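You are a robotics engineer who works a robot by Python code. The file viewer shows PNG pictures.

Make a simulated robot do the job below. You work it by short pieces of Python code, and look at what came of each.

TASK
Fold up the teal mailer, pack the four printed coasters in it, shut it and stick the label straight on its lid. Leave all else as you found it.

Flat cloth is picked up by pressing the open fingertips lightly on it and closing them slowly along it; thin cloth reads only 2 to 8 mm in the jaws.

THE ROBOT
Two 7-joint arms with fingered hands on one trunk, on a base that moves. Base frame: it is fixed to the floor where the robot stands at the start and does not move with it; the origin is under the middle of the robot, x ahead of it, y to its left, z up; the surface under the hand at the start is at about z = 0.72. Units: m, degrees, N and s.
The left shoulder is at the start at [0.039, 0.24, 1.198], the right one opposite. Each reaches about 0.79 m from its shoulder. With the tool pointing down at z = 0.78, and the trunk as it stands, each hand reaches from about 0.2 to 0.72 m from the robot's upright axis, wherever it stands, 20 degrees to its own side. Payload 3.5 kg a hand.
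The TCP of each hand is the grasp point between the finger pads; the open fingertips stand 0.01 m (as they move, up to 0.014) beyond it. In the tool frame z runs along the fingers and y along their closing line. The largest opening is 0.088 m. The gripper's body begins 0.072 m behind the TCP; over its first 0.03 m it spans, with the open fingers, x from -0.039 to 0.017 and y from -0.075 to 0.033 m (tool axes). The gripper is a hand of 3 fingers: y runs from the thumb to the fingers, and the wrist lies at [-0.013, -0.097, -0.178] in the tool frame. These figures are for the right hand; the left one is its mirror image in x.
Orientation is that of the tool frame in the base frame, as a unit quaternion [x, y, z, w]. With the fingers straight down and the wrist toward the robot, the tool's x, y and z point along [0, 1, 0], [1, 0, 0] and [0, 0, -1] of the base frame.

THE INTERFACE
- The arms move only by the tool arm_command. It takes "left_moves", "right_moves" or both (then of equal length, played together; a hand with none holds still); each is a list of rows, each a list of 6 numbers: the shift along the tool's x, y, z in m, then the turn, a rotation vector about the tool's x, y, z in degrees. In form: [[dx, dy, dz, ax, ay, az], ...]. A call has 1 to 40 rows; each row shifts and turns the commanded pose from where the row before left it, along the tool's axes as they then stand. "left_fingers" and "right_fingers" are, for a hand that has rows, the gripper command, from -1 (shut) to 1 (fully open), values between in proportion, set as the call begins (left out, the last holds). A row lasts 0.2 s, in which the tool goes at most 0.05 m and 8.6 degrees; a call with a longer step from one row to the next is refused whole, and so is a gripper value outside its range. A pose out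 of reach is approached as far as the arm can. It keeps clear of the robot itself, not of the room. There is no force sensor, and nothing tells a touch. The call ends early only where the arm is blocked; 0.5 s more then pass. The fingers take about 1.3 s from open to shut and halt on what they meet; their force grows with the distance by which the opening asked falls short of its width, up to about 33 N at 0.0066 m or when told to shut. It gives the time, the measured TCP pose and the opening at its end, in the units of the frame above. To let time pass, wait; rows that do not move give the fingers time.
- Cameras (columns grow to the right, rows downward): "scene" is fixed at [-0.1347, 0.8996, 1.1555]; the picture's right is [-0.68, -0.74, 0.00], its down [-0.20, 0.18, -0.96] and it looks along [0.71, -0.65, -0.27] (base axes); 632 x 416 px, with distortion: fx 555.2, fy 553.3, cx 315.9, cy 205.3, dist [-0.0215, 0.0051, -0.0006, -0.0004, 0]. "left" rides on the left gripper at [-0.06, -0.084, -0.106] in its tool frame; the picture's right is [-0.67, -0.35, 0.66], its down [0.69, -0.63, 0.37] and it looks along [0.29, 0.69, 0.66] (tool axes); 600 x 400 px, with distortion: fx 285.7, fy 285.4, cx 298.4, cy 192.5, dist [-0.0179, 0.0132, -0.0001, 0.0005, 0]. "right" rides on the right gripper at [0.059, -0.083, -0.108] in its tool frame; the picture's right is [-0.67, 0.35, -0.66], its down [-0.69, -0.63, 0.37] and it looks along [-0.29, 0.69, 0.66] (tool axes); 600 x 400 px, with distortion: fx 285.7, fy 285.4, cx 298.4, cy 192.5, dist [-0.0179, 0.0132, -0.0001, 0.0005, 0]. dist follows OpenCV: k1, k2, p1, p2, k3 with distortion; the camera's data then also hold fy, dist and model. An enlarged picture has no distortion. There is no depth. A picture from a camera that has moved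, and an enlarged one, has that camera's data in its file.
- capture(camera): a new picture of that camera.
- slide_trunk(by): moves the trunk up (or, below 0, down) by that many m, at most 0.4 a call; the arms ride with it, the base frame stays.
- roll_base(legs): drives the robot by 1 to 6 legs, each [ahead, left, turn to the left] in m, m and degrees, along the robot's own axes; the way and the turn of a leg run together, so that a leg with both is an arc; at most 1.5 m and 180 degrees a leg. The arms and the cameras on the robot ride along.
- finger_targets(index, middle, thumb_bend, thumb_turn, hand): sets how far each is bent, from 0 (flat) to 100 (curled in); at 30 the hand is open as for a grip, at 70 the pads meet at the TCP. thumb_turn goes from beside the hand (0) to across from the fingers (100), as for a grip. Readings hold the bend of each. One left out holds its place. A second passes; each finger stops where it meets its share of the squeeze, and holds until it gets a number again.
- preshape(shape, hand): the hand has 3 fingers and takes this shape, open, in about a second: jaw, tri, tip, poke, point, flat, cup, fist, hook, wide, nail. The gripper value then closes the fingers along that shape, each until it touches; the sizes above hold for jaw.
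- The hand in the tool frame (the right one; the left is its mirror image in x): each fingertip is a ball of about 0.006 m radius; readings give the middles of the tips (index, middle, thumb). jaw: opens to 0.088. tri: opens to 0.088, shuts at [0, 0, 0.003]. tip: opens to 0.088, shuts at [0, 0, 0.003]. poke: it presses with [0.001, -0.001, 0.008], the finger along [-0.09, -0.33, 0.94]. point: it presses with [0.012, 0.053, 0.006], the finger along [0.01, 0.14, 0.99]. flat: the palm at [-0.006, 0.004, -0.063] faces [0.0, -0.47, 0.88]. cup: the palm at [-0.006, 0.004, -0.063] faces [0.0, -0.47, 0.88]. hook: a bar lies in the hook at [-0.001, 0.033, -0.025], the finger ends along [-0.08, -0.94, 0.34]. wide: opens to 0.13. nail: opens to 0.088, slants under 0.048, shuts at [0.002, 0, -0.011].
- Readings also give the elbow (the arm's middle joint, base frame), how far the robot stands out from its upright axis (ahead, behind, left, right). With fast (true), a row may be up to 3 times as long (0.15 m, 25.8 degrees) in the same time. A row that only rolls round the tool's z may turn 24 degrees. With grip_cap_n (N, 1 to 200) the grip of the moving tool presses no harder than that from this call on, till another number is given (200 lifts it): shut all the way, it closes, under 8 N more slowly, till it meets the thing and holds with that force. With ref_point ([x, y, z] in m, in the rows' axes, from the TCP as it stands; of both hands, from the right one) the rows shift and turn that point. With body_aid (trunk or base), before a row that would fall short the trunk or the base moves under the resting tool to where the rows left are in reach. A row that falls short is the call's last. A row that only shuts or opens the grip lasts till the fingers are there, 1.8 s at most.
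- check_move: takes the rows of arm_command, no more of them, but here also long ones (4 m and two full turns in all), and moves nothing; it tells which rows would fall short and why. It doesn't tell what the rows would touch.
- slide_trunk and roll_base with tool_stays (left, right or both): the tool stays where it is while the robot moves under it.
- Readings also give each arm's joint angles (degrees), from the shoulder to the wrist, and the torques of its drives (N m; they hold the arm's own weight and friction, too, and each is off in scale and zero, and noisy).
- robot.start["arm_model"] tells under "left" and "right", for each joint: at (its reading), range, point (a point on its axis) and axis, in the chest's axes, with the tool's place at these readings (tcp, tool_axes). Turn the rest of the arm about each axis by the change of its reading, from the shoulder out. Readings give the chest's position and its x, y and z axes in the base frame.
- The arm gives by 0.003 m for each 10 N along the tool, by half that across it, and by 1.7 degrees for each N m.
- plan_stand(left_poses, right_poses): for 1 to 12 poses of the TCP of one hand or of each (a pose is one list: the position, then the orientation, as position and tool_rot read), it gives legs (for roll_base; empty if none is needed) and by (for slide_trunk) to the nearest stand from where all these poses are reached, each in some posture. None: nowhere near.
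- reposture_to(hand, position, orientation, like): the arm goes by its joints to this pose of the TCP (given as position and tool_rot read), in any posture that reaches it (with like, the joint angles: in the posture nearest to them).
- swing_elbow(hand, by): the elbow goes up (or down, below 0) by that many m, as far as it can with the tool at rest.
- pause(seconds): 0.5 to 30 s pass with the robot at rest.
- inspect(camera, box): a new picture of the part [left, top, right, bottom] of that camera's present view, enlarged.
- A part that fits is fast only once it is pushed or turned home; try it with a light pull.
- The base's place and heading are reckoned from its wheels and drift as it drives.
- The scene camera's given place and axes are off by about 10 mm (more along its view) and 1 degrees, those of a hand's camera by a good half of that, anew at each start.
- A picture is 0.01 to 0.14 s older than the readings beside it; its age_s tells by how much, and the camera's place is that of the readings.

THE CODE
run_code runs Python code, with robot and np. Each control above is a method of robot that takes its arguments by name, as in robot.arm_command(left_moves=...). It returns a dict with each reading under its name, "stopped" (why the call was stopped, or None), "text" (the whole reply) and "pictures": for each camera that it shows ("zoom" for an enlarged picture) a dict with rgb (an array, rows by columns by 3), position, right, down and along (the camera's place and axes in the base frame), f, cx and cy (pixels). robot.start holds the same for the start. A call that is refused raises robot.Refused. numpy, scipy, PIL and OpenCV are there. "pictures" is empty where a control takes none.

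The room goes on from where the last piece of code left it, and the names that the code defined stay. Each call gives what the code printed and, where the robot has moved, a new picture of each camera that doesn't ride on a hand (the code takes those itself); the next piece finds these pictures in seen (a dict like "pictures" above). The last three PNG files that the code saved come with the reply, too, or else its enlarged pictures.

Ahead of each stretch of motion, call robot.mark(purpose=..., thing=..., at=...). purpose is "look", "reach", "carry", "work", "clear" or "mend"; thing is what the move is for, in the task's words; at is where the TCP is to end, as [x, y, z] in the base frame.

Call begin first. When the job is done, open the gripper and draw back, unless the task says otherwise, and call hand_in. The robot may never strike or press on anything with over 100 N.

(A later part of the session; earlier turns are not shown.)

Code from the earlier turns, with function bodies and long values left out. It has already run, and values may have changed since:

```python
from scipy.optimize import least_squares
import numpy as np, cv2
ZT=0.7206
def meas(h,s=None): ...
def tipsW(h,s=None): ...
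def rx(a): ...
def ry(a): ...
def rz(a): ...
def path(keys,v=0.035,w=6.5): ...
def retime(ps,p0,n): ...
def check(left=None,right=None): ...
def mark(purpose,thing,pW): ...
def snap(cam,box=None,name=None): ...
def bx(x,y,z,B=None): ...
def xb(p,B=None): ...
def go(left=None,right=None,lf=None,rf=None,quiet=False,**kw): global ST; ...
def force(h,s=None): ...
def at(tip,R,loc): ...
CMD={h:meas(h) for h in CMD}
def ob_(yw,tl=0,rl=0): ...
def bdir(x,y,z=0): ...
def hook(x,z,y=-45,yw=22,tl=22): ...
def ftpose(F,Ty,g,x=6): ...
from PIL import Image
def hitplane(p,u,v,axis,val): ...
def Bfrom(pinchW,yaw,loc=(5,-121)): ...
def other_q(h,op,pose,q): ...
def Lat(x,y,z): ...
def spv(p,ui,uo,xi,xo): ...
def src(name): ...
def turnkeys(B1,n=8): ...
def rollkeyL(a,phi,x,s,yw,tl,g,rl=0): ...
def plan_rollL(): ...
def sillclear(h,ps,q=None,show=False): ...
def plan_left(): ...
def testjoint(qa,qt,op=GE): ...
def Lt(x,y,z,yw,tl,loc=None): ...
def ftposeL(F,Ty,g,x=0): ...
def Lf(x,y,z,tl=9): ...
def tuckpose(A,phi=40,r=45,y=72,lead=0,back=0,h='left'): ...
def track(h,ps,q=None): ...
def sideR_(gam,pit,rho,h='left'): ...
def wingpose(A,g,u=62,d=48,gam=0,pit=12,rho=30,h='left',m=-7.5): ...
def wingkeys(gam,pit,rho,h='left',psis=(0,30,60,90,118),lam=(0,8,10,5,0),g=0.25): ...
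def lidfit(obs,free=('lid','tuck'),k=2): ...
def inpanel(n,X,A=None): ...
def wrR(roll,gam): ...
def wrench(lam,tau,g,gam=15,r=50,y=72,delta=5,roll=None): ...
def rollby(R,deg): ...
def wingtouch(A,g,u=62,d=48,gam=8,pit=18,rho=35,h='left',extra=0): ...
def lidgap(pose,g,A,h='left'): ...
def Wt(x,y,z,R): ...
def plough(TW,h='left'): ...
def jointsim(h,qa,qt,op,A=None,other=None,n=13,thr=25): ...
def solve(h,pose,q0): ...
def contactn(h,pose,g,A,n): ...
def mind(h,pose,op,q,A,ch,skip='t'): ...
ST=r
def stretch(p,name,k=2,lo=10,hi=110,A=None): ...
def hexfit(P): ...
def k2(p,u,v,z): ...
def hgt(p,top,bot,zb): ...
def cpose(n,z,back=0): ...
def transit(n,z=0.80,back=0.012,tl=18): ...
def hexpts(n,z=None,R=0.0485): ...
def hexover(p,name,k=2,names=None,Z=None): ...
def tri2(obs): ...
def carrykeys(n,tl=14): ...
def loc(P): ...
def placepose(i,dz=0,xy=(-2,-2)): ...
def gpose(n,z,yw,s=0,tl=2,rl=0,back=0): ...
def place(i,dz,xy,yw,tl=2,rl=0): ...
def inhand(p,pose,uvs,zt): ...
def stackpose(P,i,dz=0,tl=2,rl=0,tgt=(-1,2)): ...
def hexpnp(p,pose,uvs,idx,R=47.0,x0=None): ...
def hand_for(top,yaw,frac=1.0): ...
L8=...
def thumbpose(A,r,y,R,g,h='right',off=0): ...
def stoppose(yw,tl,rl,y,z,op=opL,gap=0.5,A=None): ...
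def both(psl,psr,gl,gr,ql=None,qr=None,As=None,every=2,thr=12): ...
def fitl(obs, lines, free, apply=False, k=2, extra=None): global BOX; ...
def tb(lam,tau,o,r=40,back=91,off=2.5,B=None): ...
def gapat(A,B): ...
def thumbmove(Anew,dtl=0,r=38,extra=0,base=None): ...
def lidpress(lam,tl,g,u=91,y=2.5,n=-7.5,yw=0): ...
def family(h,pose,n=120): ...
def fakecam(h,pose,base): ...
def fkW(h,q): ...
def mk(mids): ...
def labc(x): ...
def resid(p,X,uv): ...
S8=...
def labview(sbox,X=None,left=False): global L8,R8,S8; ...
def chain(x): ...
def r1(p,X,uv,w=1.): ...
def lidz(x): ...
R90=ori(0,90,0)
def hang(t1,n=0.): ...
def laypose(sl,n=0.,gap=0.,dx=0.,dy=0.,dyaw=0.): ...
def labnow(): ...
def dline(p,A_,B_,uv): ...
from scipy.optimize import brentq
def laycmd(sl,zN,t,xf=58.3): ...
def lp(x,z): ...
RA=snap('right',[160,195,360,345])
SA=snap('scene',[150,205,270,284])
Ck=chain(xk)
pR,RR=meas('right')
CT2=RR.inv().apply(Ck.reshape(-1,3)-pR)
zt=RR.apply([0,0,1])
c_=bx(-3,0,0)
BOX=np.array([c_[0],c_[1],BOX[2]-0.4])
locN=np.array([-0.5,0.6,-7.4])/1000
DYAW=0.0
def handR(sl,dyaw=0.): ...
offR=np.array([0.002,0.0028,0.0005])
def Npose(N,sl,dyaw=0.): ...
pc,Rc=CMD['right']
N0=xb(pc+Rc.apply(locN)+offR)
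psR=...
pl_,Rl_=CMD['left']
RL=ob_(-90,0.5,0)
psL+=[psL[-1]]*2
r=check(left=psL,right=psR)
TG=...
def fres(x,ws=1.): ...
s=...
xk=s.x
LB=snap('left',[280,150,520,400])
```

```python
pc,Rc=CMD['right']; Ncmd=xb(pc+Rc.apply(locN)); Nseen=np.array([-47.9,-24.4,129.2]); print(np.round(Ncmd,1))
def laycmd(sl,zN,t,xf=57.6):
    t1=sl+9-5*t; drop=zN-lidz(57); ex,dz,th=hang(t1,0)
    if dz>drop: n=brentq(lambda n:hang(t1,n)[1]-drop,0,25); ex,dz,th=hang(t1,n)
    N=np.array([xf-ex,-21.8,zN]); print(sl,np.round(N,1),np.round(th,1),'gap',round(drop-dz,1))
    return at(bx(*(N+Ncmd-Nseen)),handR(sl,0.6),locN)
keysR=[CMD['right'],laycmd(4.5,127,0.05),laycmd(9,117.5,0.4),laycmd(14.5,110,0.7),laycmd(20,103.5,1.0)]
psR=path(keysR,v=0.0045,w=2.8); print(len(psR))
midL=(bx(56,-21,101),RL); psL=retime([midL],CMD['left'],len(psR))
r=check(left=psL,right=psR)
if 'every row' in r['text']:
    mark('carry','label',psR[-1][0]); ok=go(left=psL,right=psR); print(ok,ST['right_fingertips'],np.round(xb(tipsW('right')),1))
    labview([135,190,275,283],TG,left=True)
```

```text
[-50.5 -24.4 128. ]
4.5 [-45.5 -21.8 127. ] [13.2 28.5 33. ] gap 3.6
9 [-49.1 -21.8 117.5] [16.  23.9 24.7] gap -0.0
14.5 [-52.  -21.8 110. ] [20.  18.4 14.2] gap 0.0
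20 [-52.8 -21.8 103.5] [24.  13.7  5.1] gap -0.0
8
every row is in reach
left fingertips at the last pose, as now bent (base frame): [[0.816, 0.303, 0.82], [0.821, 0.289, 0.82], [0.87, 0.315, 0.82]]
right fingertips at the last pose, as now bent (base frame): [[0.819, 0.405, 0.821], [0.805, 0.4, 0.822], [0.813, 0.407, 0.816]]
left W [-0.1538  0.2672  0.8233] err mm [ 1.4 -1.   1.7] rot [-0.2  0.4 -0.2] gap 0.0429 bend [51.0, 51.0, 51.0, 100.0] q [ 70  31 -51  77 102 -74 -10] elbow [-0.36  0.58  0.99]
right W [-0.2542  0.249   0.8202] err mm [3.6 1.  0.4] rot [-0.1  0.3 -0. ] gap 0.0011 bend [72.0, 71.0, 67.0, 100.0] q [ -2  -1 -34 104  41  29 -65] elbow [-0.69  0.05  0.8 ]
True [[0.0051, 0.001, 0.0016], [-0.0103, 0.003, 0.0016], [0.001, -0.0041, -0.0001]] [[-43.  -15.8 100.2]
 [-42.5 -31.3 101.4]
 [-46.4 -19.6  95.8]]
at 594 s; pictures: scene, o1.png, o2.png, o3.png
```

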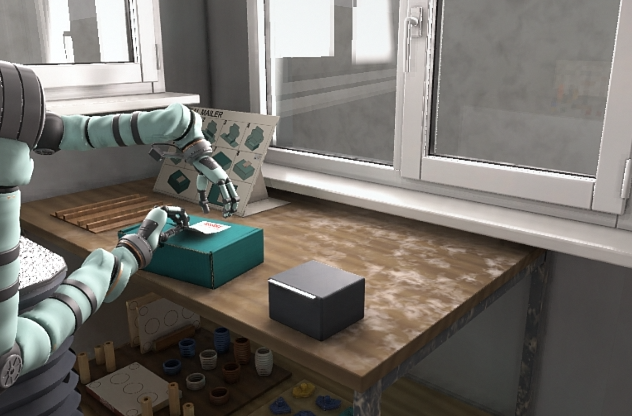

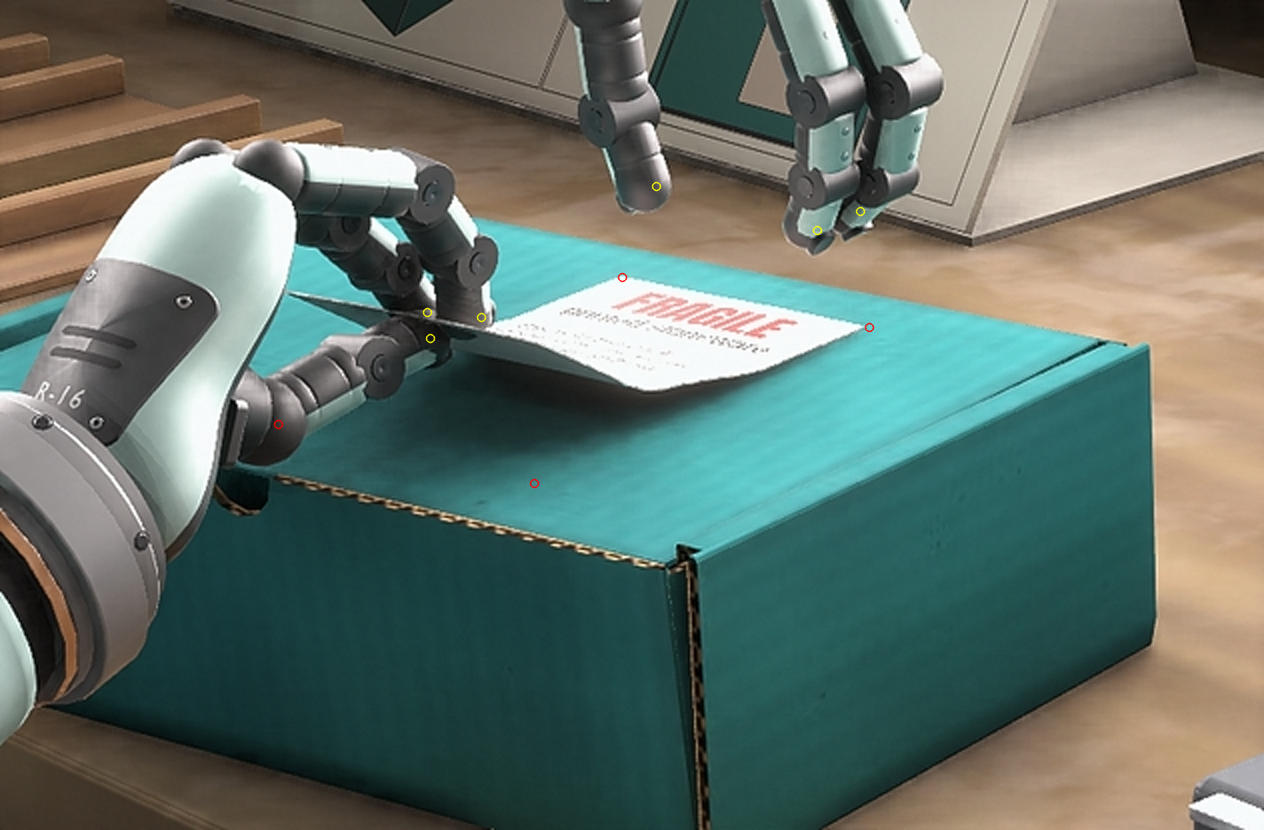

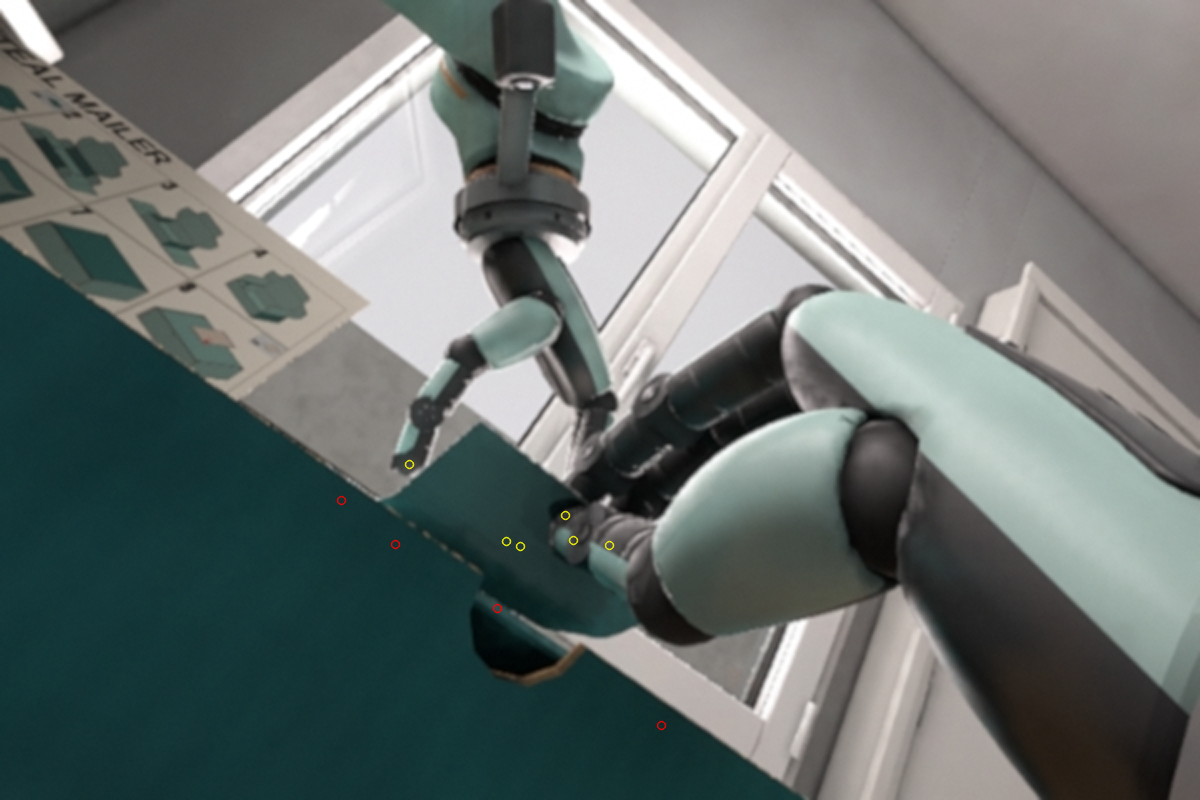

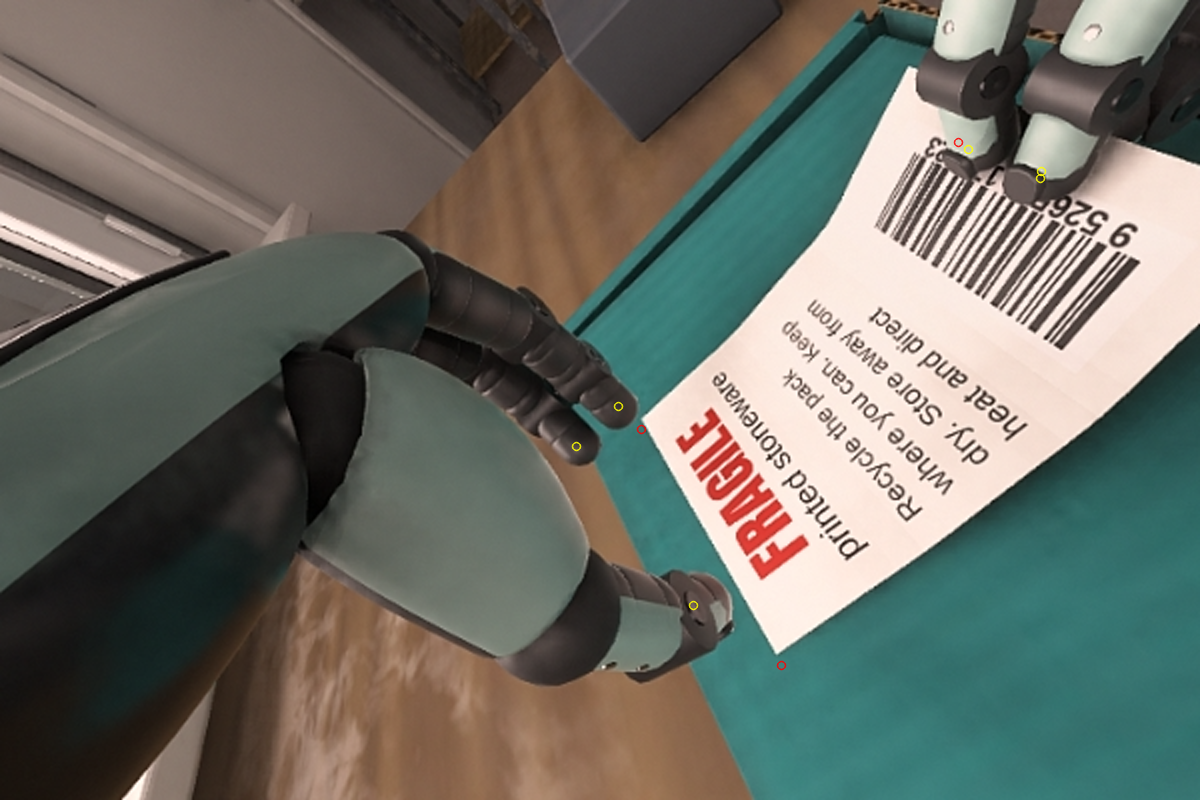

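```python
fc=np.array([xb(k2(L8,u,v,ZT+0.0757)) for u,v in ((642,418),(777,654))]); be=np.array([xb(k2(L8,u,v,ZT+0.0758)) for u,v in ((596,465),(690,664),(753,800))])
a1=-np.degrees(np.arctan2(fc[1,0]-fc[0,0],fc[1,1]-fc[0,1])); a2=-np.degrees(np.polyfit(be[:,1],be[:,0],1)[0]); print(np.round(fc,1),np.round(be,1),a1,a2)
print('right edge',[np.round(xb(k2(L8,u,v,ZT+z/1000)),1).tolist() for u,v,z in ((581,331,75.8),(882,37,71.8))])
if abs(a1-a2)<1.2:
    FL0=force('left')[0]
    def lp(x,z,y=-21.3): return (bx(x,y,z),RL)
    psL=path([CMD['left'],lp(43,93),lp(38,87)],v=0.008)+[lp(38,84),lp(38,81),lp(38,78.5),lp(38,77.5),lp(38,77.5),lp(38,77.5)]
    mark('work','label',psL[-1][0])
    ok=go(left=psL); print(ok,FL0,force('left')[0],np.round(xb(tipsW('left')),1))
    labview([135,190,275,283],TG,left=True)
```

```text
[[ 55.3 -61.3  75.7]
 [ 57.   15.4  75.7]] [[ 76.8 -60.1  75.8]
 [ 77.3   6.1  75.8]
 [ 77.8  34.9  75.8]] -1.2797553415302152 -0.5393672682181594
right edge [[58.0, -113.7, 75.8], [-78.7, -111.5, 71.8]]
left W [-0.1708  0.2643  0.8055] err mm [ 2.  -0.1  7.4] rot [-0.1  0.2 -0.2] gap 0.0435 bend [51.0, 51.0, 50.0, 100.0] q [ 67  31 -52  80  98 -72  -9] elbow [-0.37  0.58  0.97]
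right W [-0.2546  0.2488  0.8205] err mm [3.3 0.9 0.7] rot [0.1 0.2 0.1] gap 0.001 bend [72.0, 72.0, 67.0, 100.0] q [ -2  -1 -34 104  41  29 -65] elbow [-0.7   0.05  0.8 ]
True [-3.8  1.  -0.4] [-1.   2.4 12.6] [[ 33.9 -49.   81.8]
 [ 48.8 -49.3  82.7]
 [ 40.3   7.6  82.1]]
at 597 s; pictures: scene, o1.png, o2.png, o3.png
```

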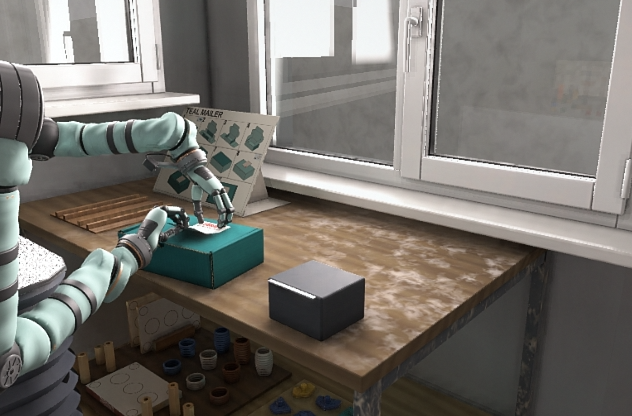

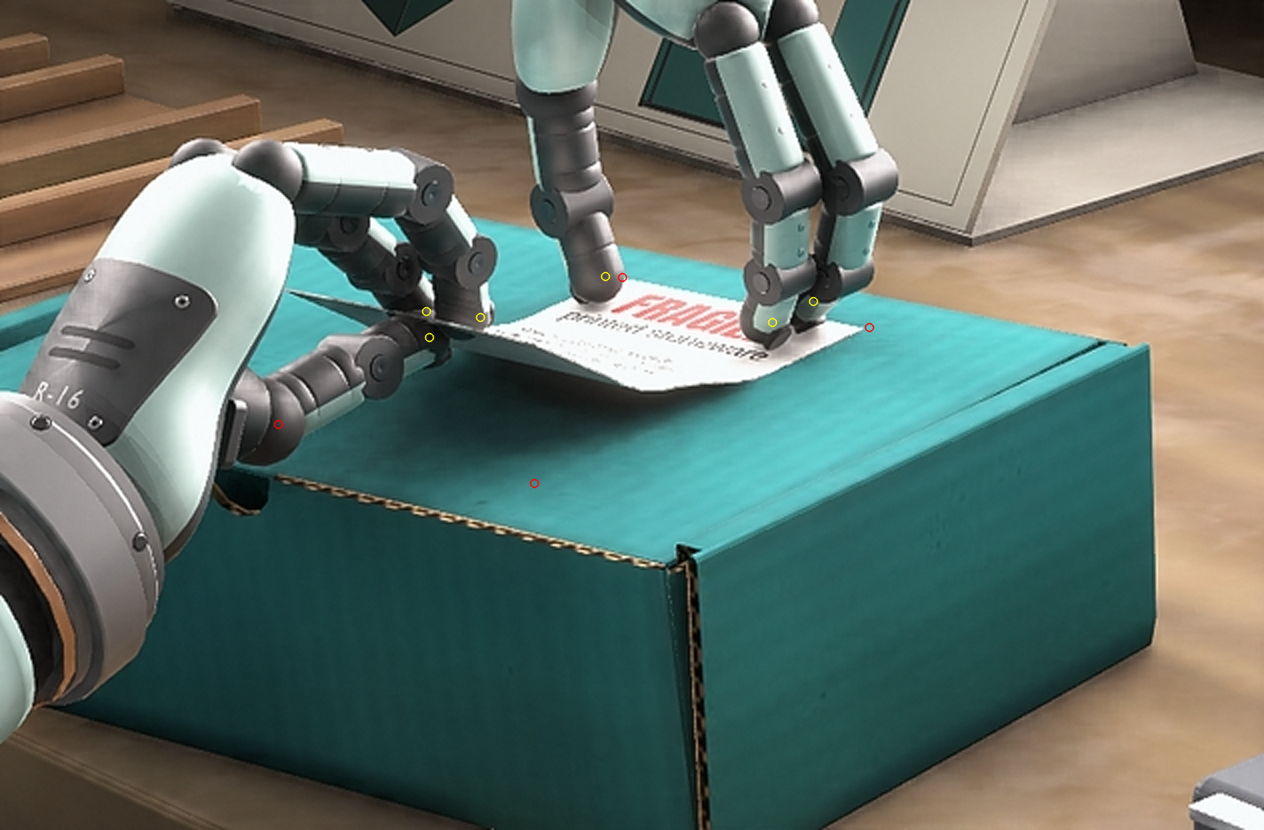

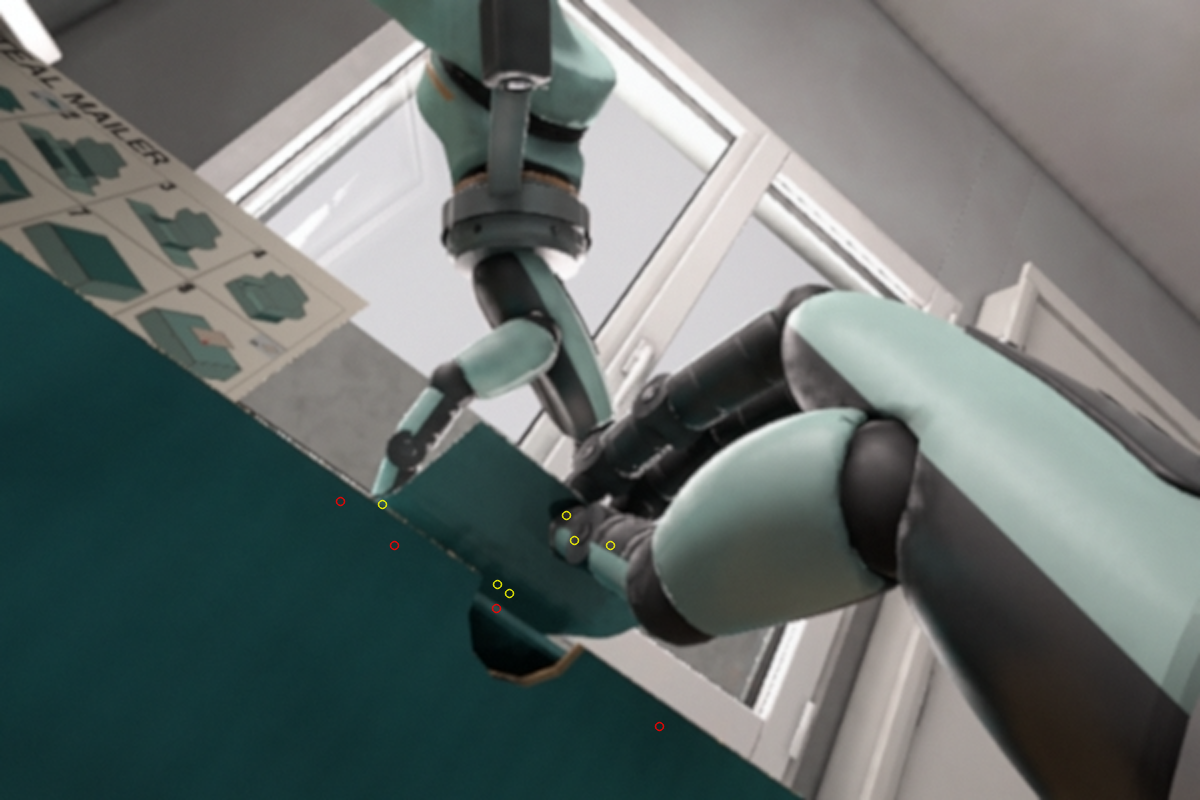

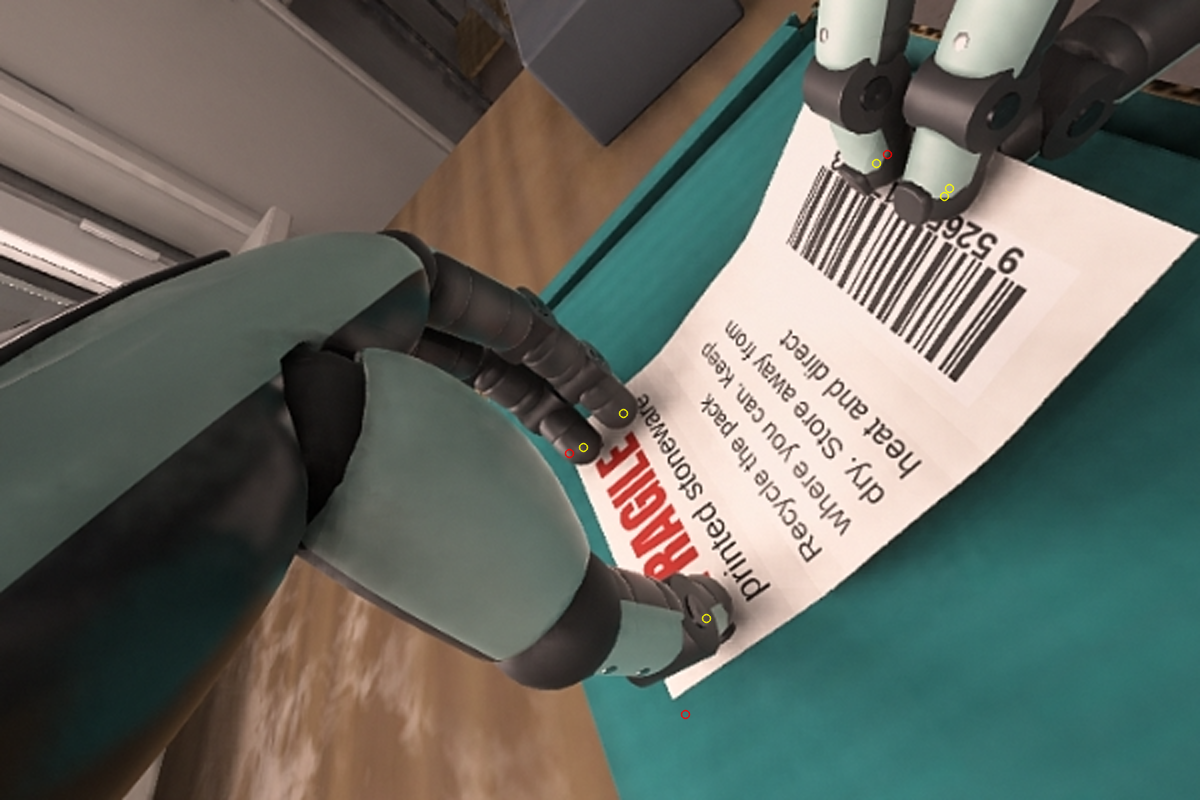

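```python
p6,R6_=CMD['right']; t0=ST['time']; FR0=force('right')[0]
mark('clear','label',p6-0.04*R6_.apply([0,0,1]))
ok=go(right=[(p6,R6_)],rf=-0.6); print(ok,ST['time']-t0,ST['right_fingertips'],FR0,force('right')[0],force('left')[0],np.round(xb(tipsW('right')),1))
SA=snap('scene',[150,205,232,259]); RA=snap('right',[160,195,360,345]); L8=snap('left')
for p,n in ((SA,'o1.png'),(RA,'o2.png'),(L8,'o3.png')): Image.fromarray(cv2.resize(p['rgb'],None,fx=2,fy=2,interpolation=cv2.INTER_CUBIC)).save(n)
```

```text
left W [-0.1711  0.2645  0.8056] err mm [1.7 0.  7.5] rot [-0.4 -0.  -0.4] gap 0.0419 bend [51.0, 51.0, 50.0, 100.0] q [ 67  31 -52  80  98 -72  -9] elbow [-0.37  0.58  0.97]
right W [-0.2559  0.25    0.821 ] err mm [2.  2.1 1.2] rot [-0.1  0.2 -0. ] gap 0.0229 bend [63.0, 62.0, 60.0, 100.0] q [ -2  -1 -34 104  41  29 -65] elbow [-0.69  0.05  0.8 ]
True 2.0 [[0.0047, 0.0138, 0.0033], [-0.009, 0.0146, 0.0029], [-0.0011, -0.0212, 0.0014]] [4.5 1.4 1.4] [1.4 0.2 2.5] [-1.4  2.9 13.4] [[-38.5 -15.5 112.4]
 [-38.7 -29.2 112.6]
 [-52.4 -19.6  80. ]]
at 599 s; pictures: scene, o1.png, o2.png, o3.png
```

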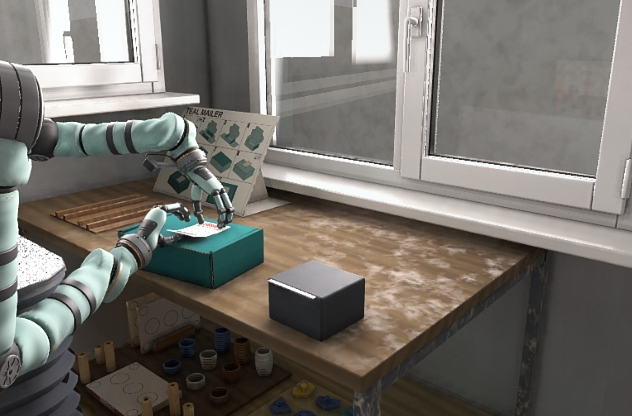

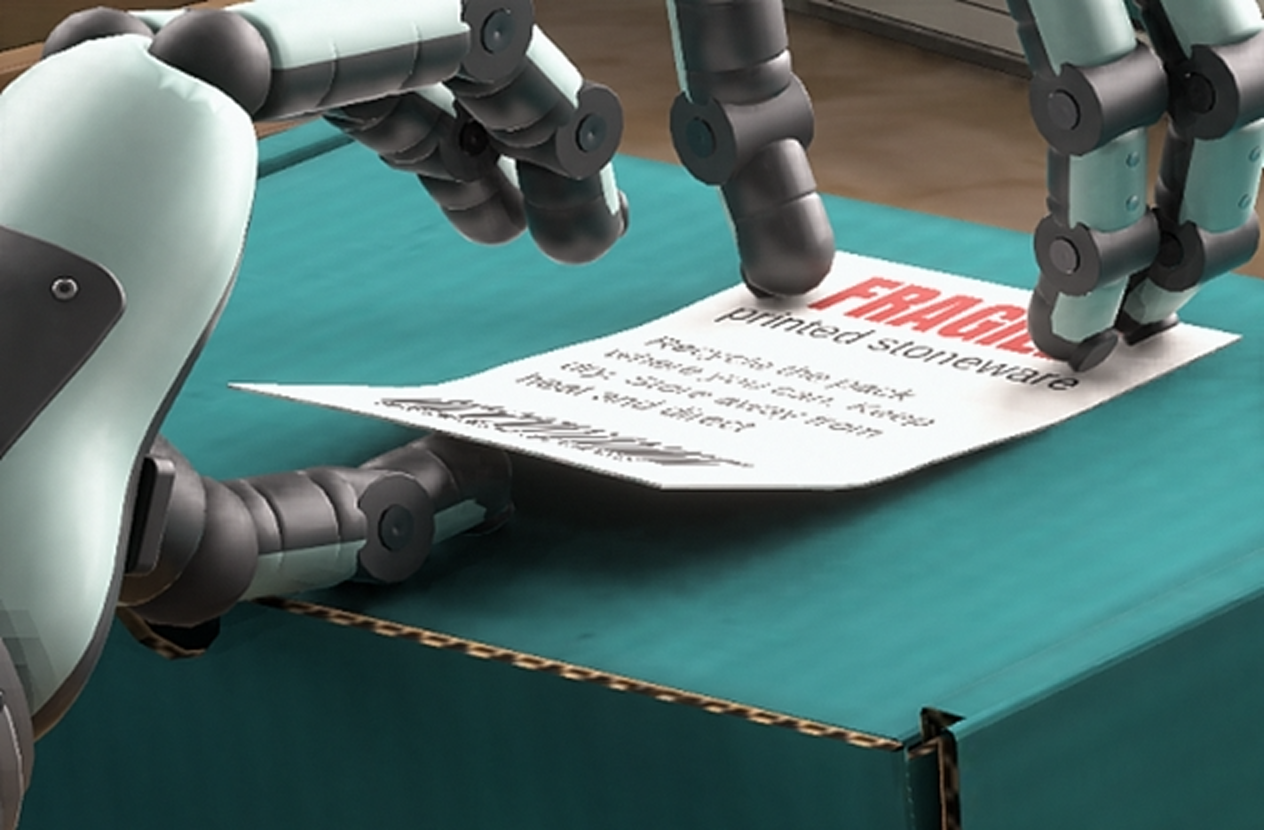

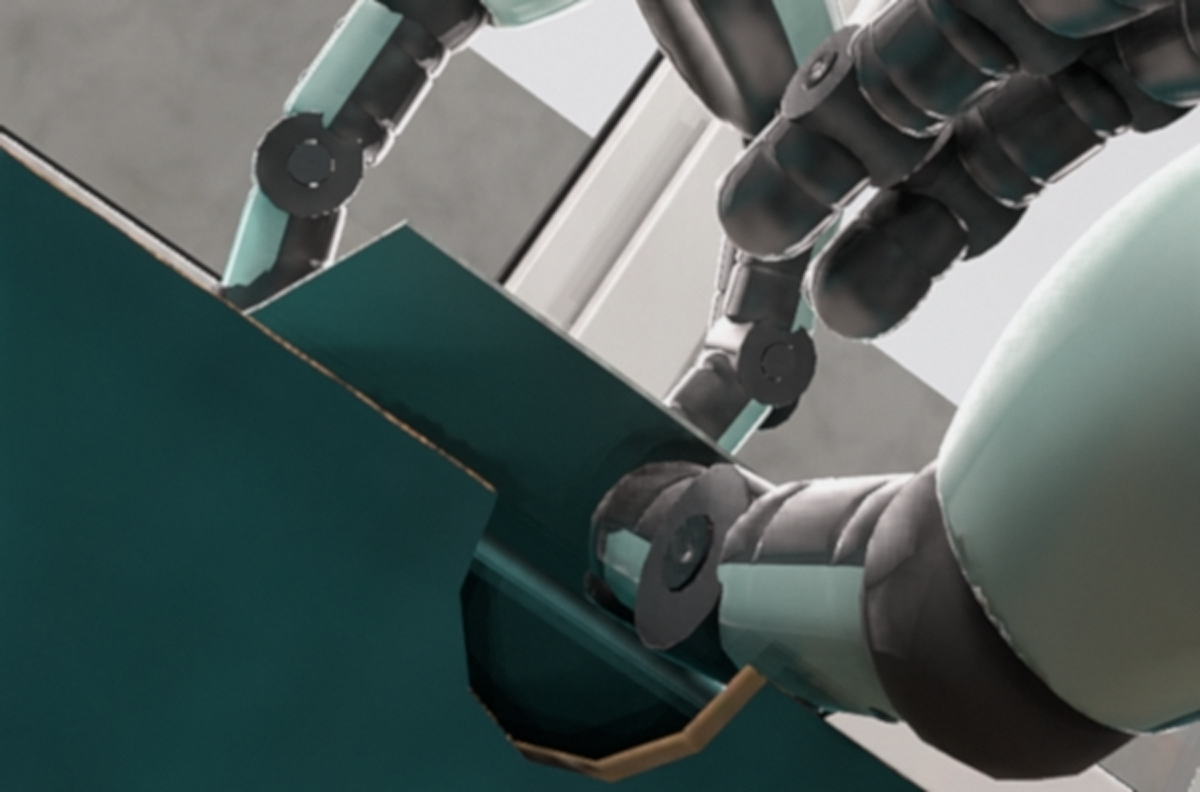

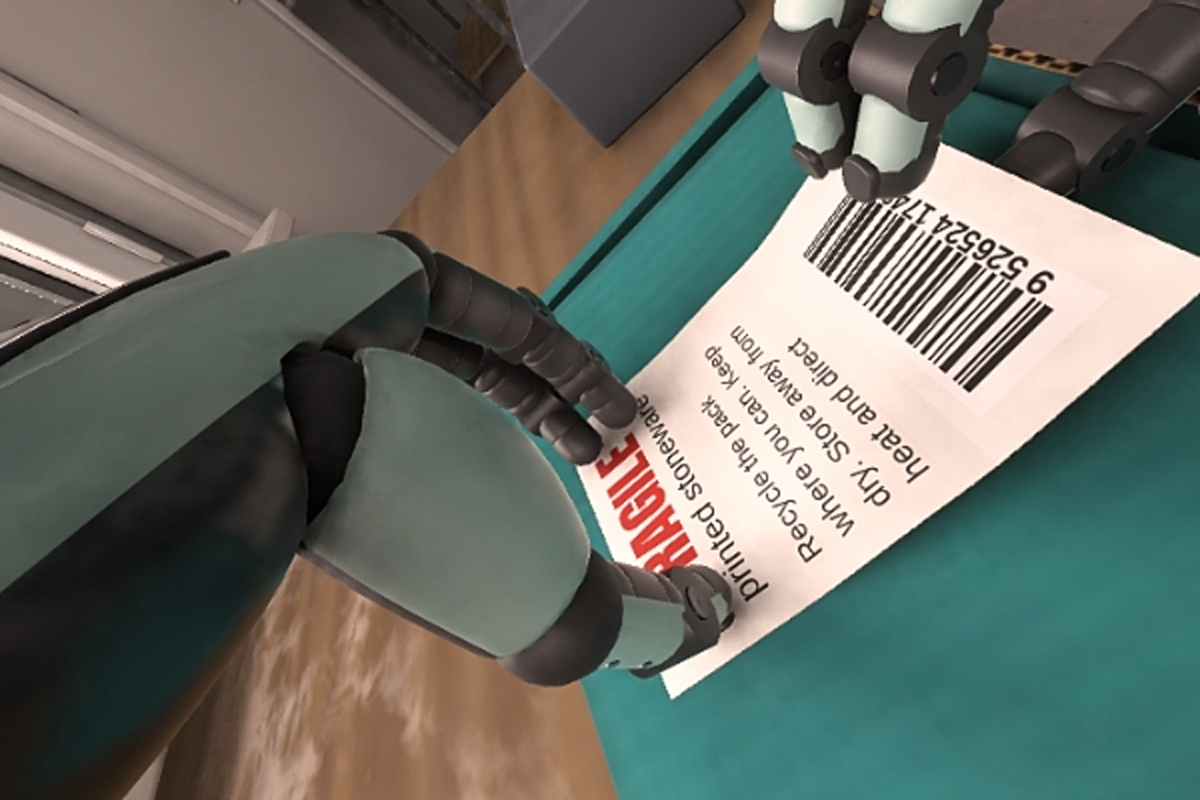

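```python
d_=-R6_.apply([0,0,1]); SA0=SA
ok=go(right=[(p6+d_*s_/1000,R6_) for s_ in (1.5,3,4.5,6)]); print(ok,ST['right_fingertips'],force('right')[0],force('left')[0],np.round(xb(tipsW('right')),1))
SA=snap('scene',[150,205,232,259]); RA=snap('right',[160,195,360,345]); L8=snap('left')
for p,n in ((SA,'o1.png'),(RA,'o2.png'),(L8,'o3.png')): Image.fromarray(cv2.resize(p['rgb'],None,fx=2,fy=2,interpolation=cv2.INTER_CUBIC)).save(n)
```

```text
left W [-0.1711  0.2644  0.8059] err mm [ 1.7 -0.1  7.8] rot [-0.1  0.2 -0.1] gap 0.0416 bend [51.0, 51.0, 52.0, 100.0] q [ 67  31 -52  80  98 -72  -9] elbow [-0.37  0.58  0.98]
right W [-0.2611  0.2498  0.824 ] err mm [2.3 2.9 2.1] rot [-0.1  0.2 -0.2] gap 0.0174 bend [63.0, 62.0, 62.0, 100.0] q [ -3   0 -35 105  43  29 -67] elbow [-0.7   0.04  0.8 ]
True [[0.0047, 0.0138, 0.0033], [-0.009, 0.0146, 0.0029], [0.0003, -0.0161, 0.0032]] [5.1 1.6 1.4] [-1.9  2.3 13.1] [[-43.6 -14.7 115.4]
 [-43.8 -28.5 115.7]
 [-54.  -17.7  87.2]]
at 600 s; pictures: scene, o1.png, o2.png, o3.png
```

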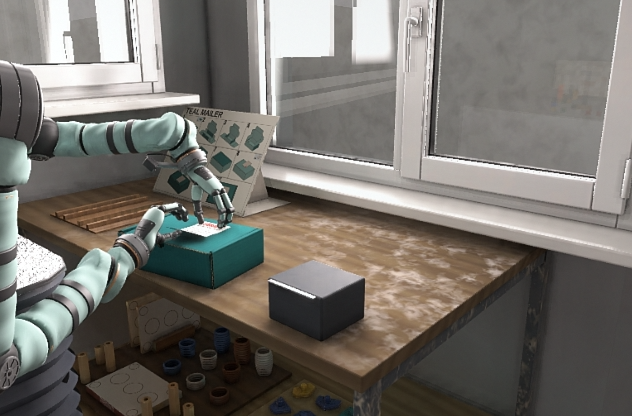

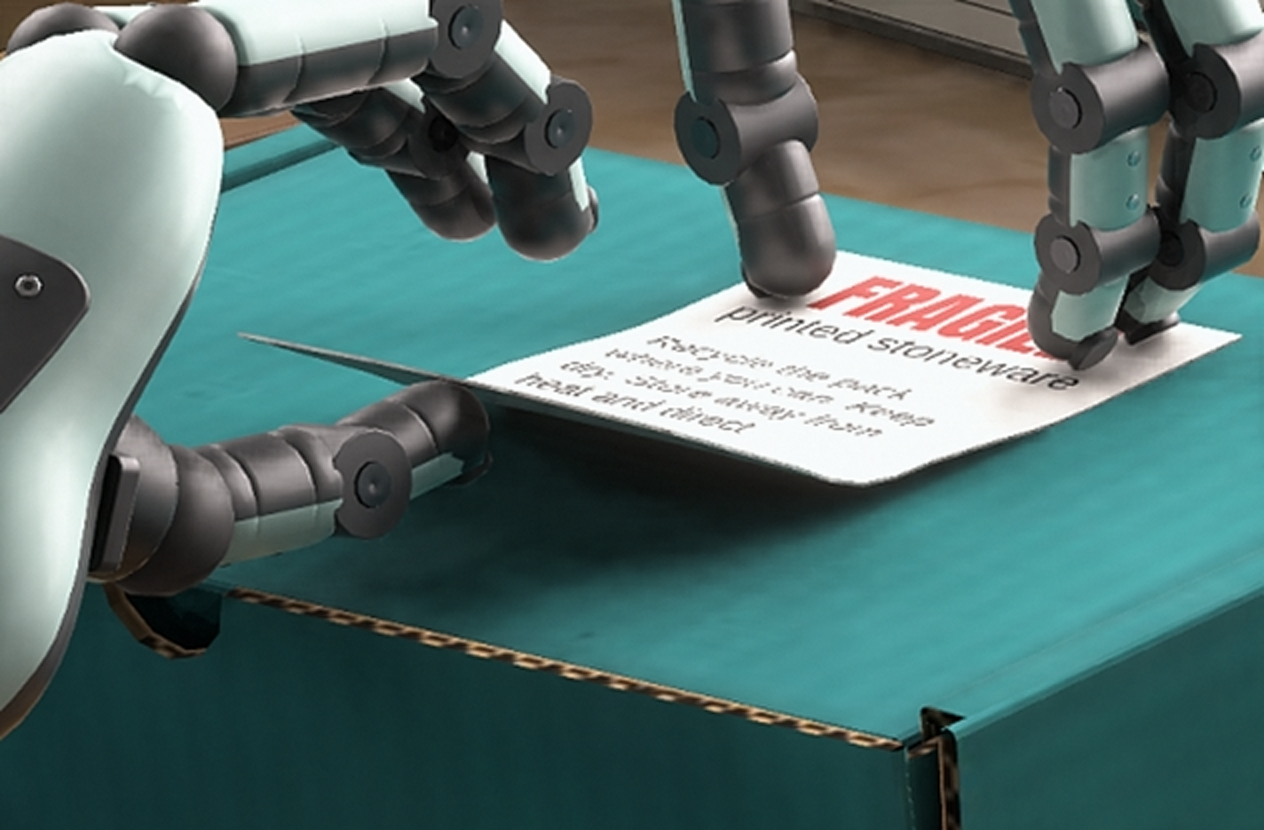

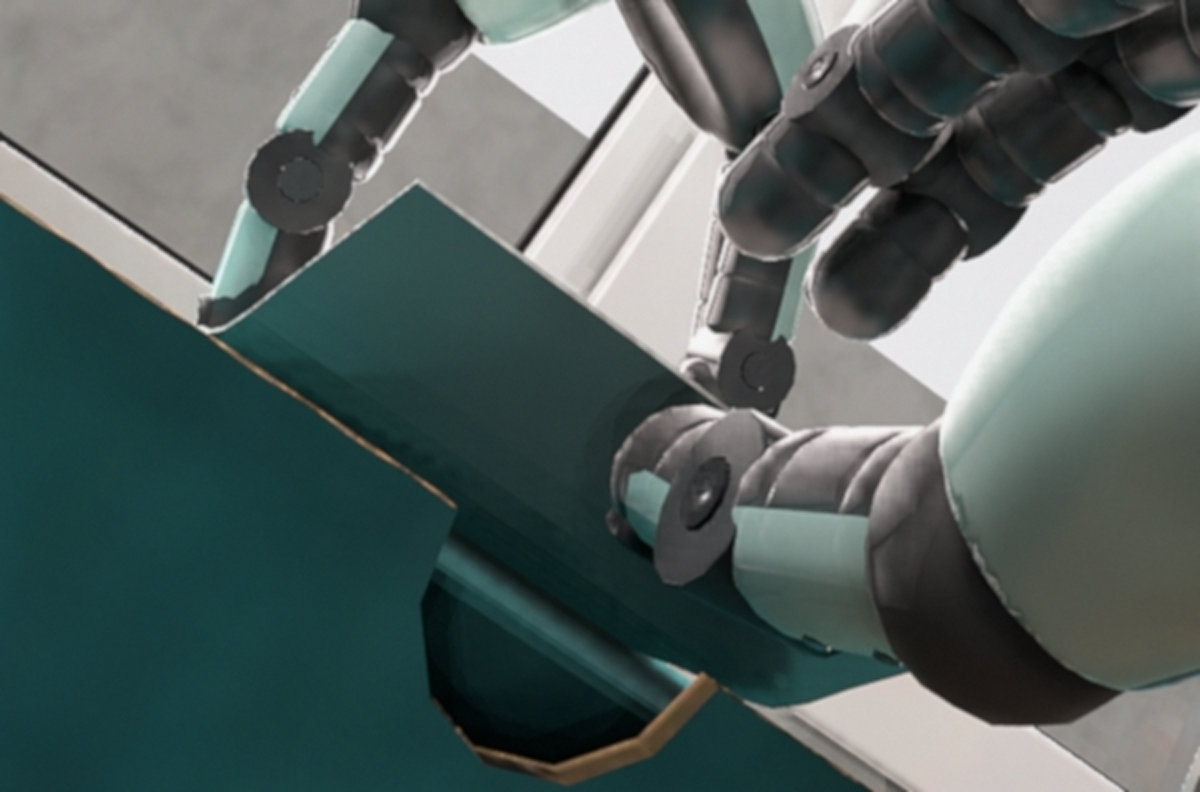

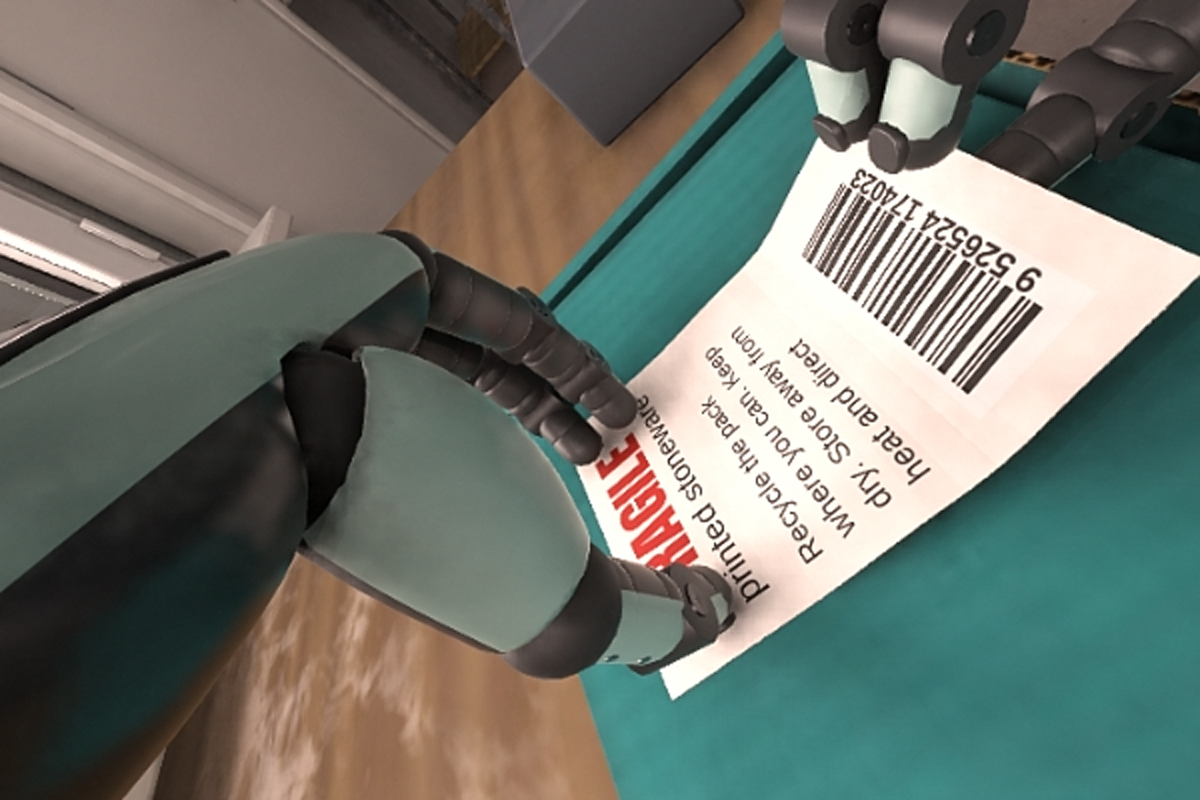

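```python
p8,R8_=CMD['right']; d_=bdir(-1000,0,120); d_/=np.linalg.norm(d_)
ok=go(right=[(p8+d_*s_/1000,R8_) for s_ in (2,4,6,8)]); print(ok,ST['right_fingertips'],force('right')[0],force('left')[0],np.round(xb(tipsW('right')),1))
SA=snap('scene',[150,205,232,259]); RA=snap('right',[160,195,360,345]); L8=snap('left')
for p,n in ((SA,'o1.png'),(RA,'o2.png'),(L8,'o3.png')): Image.fromarray(cv2.resize(p['rgb'],None,fx=2,fy=2,interpolation=cv2.INTER_CUBIC)).save(n)
```

```text
left W [-0.1707  0.2641  0.8058] err mm [ 2.1 -0.3  7.7] rot [-0.3  0.1 -0.1] gap 0.0423 bend [51.0, 51.0, 51.0, 100.0] q [ 67  31 -52  80  98 -72  -9] elbow [-0.37  0.58  0.98]
right W [-0.2691  0.2479  0.8234] err mm [2.1 2.6 0.6] rot [-0.   0.2 -0.1] gap 0.0174 bend [63.0, 62.0, 62.0, 100.0] q [ -4   0 -35 106  42  30 -67] elbow [-0.7   0.04  0.8 ]
True [[0.0047, 0.0138, 0.0033], [-0.009, 0.0146, 0.0029], [0.0003, -0.0161, 0.0032]] [5.2 1.9 1.4] [-2.6  1.1 13.1] [[-51.8 -15.  114.8]
 [-52.  -28.7 115. ]
 [-62.2 -17.9  86.6]]
at 602 s; pictures: scene, o1.png, o2.png, o3.png
```

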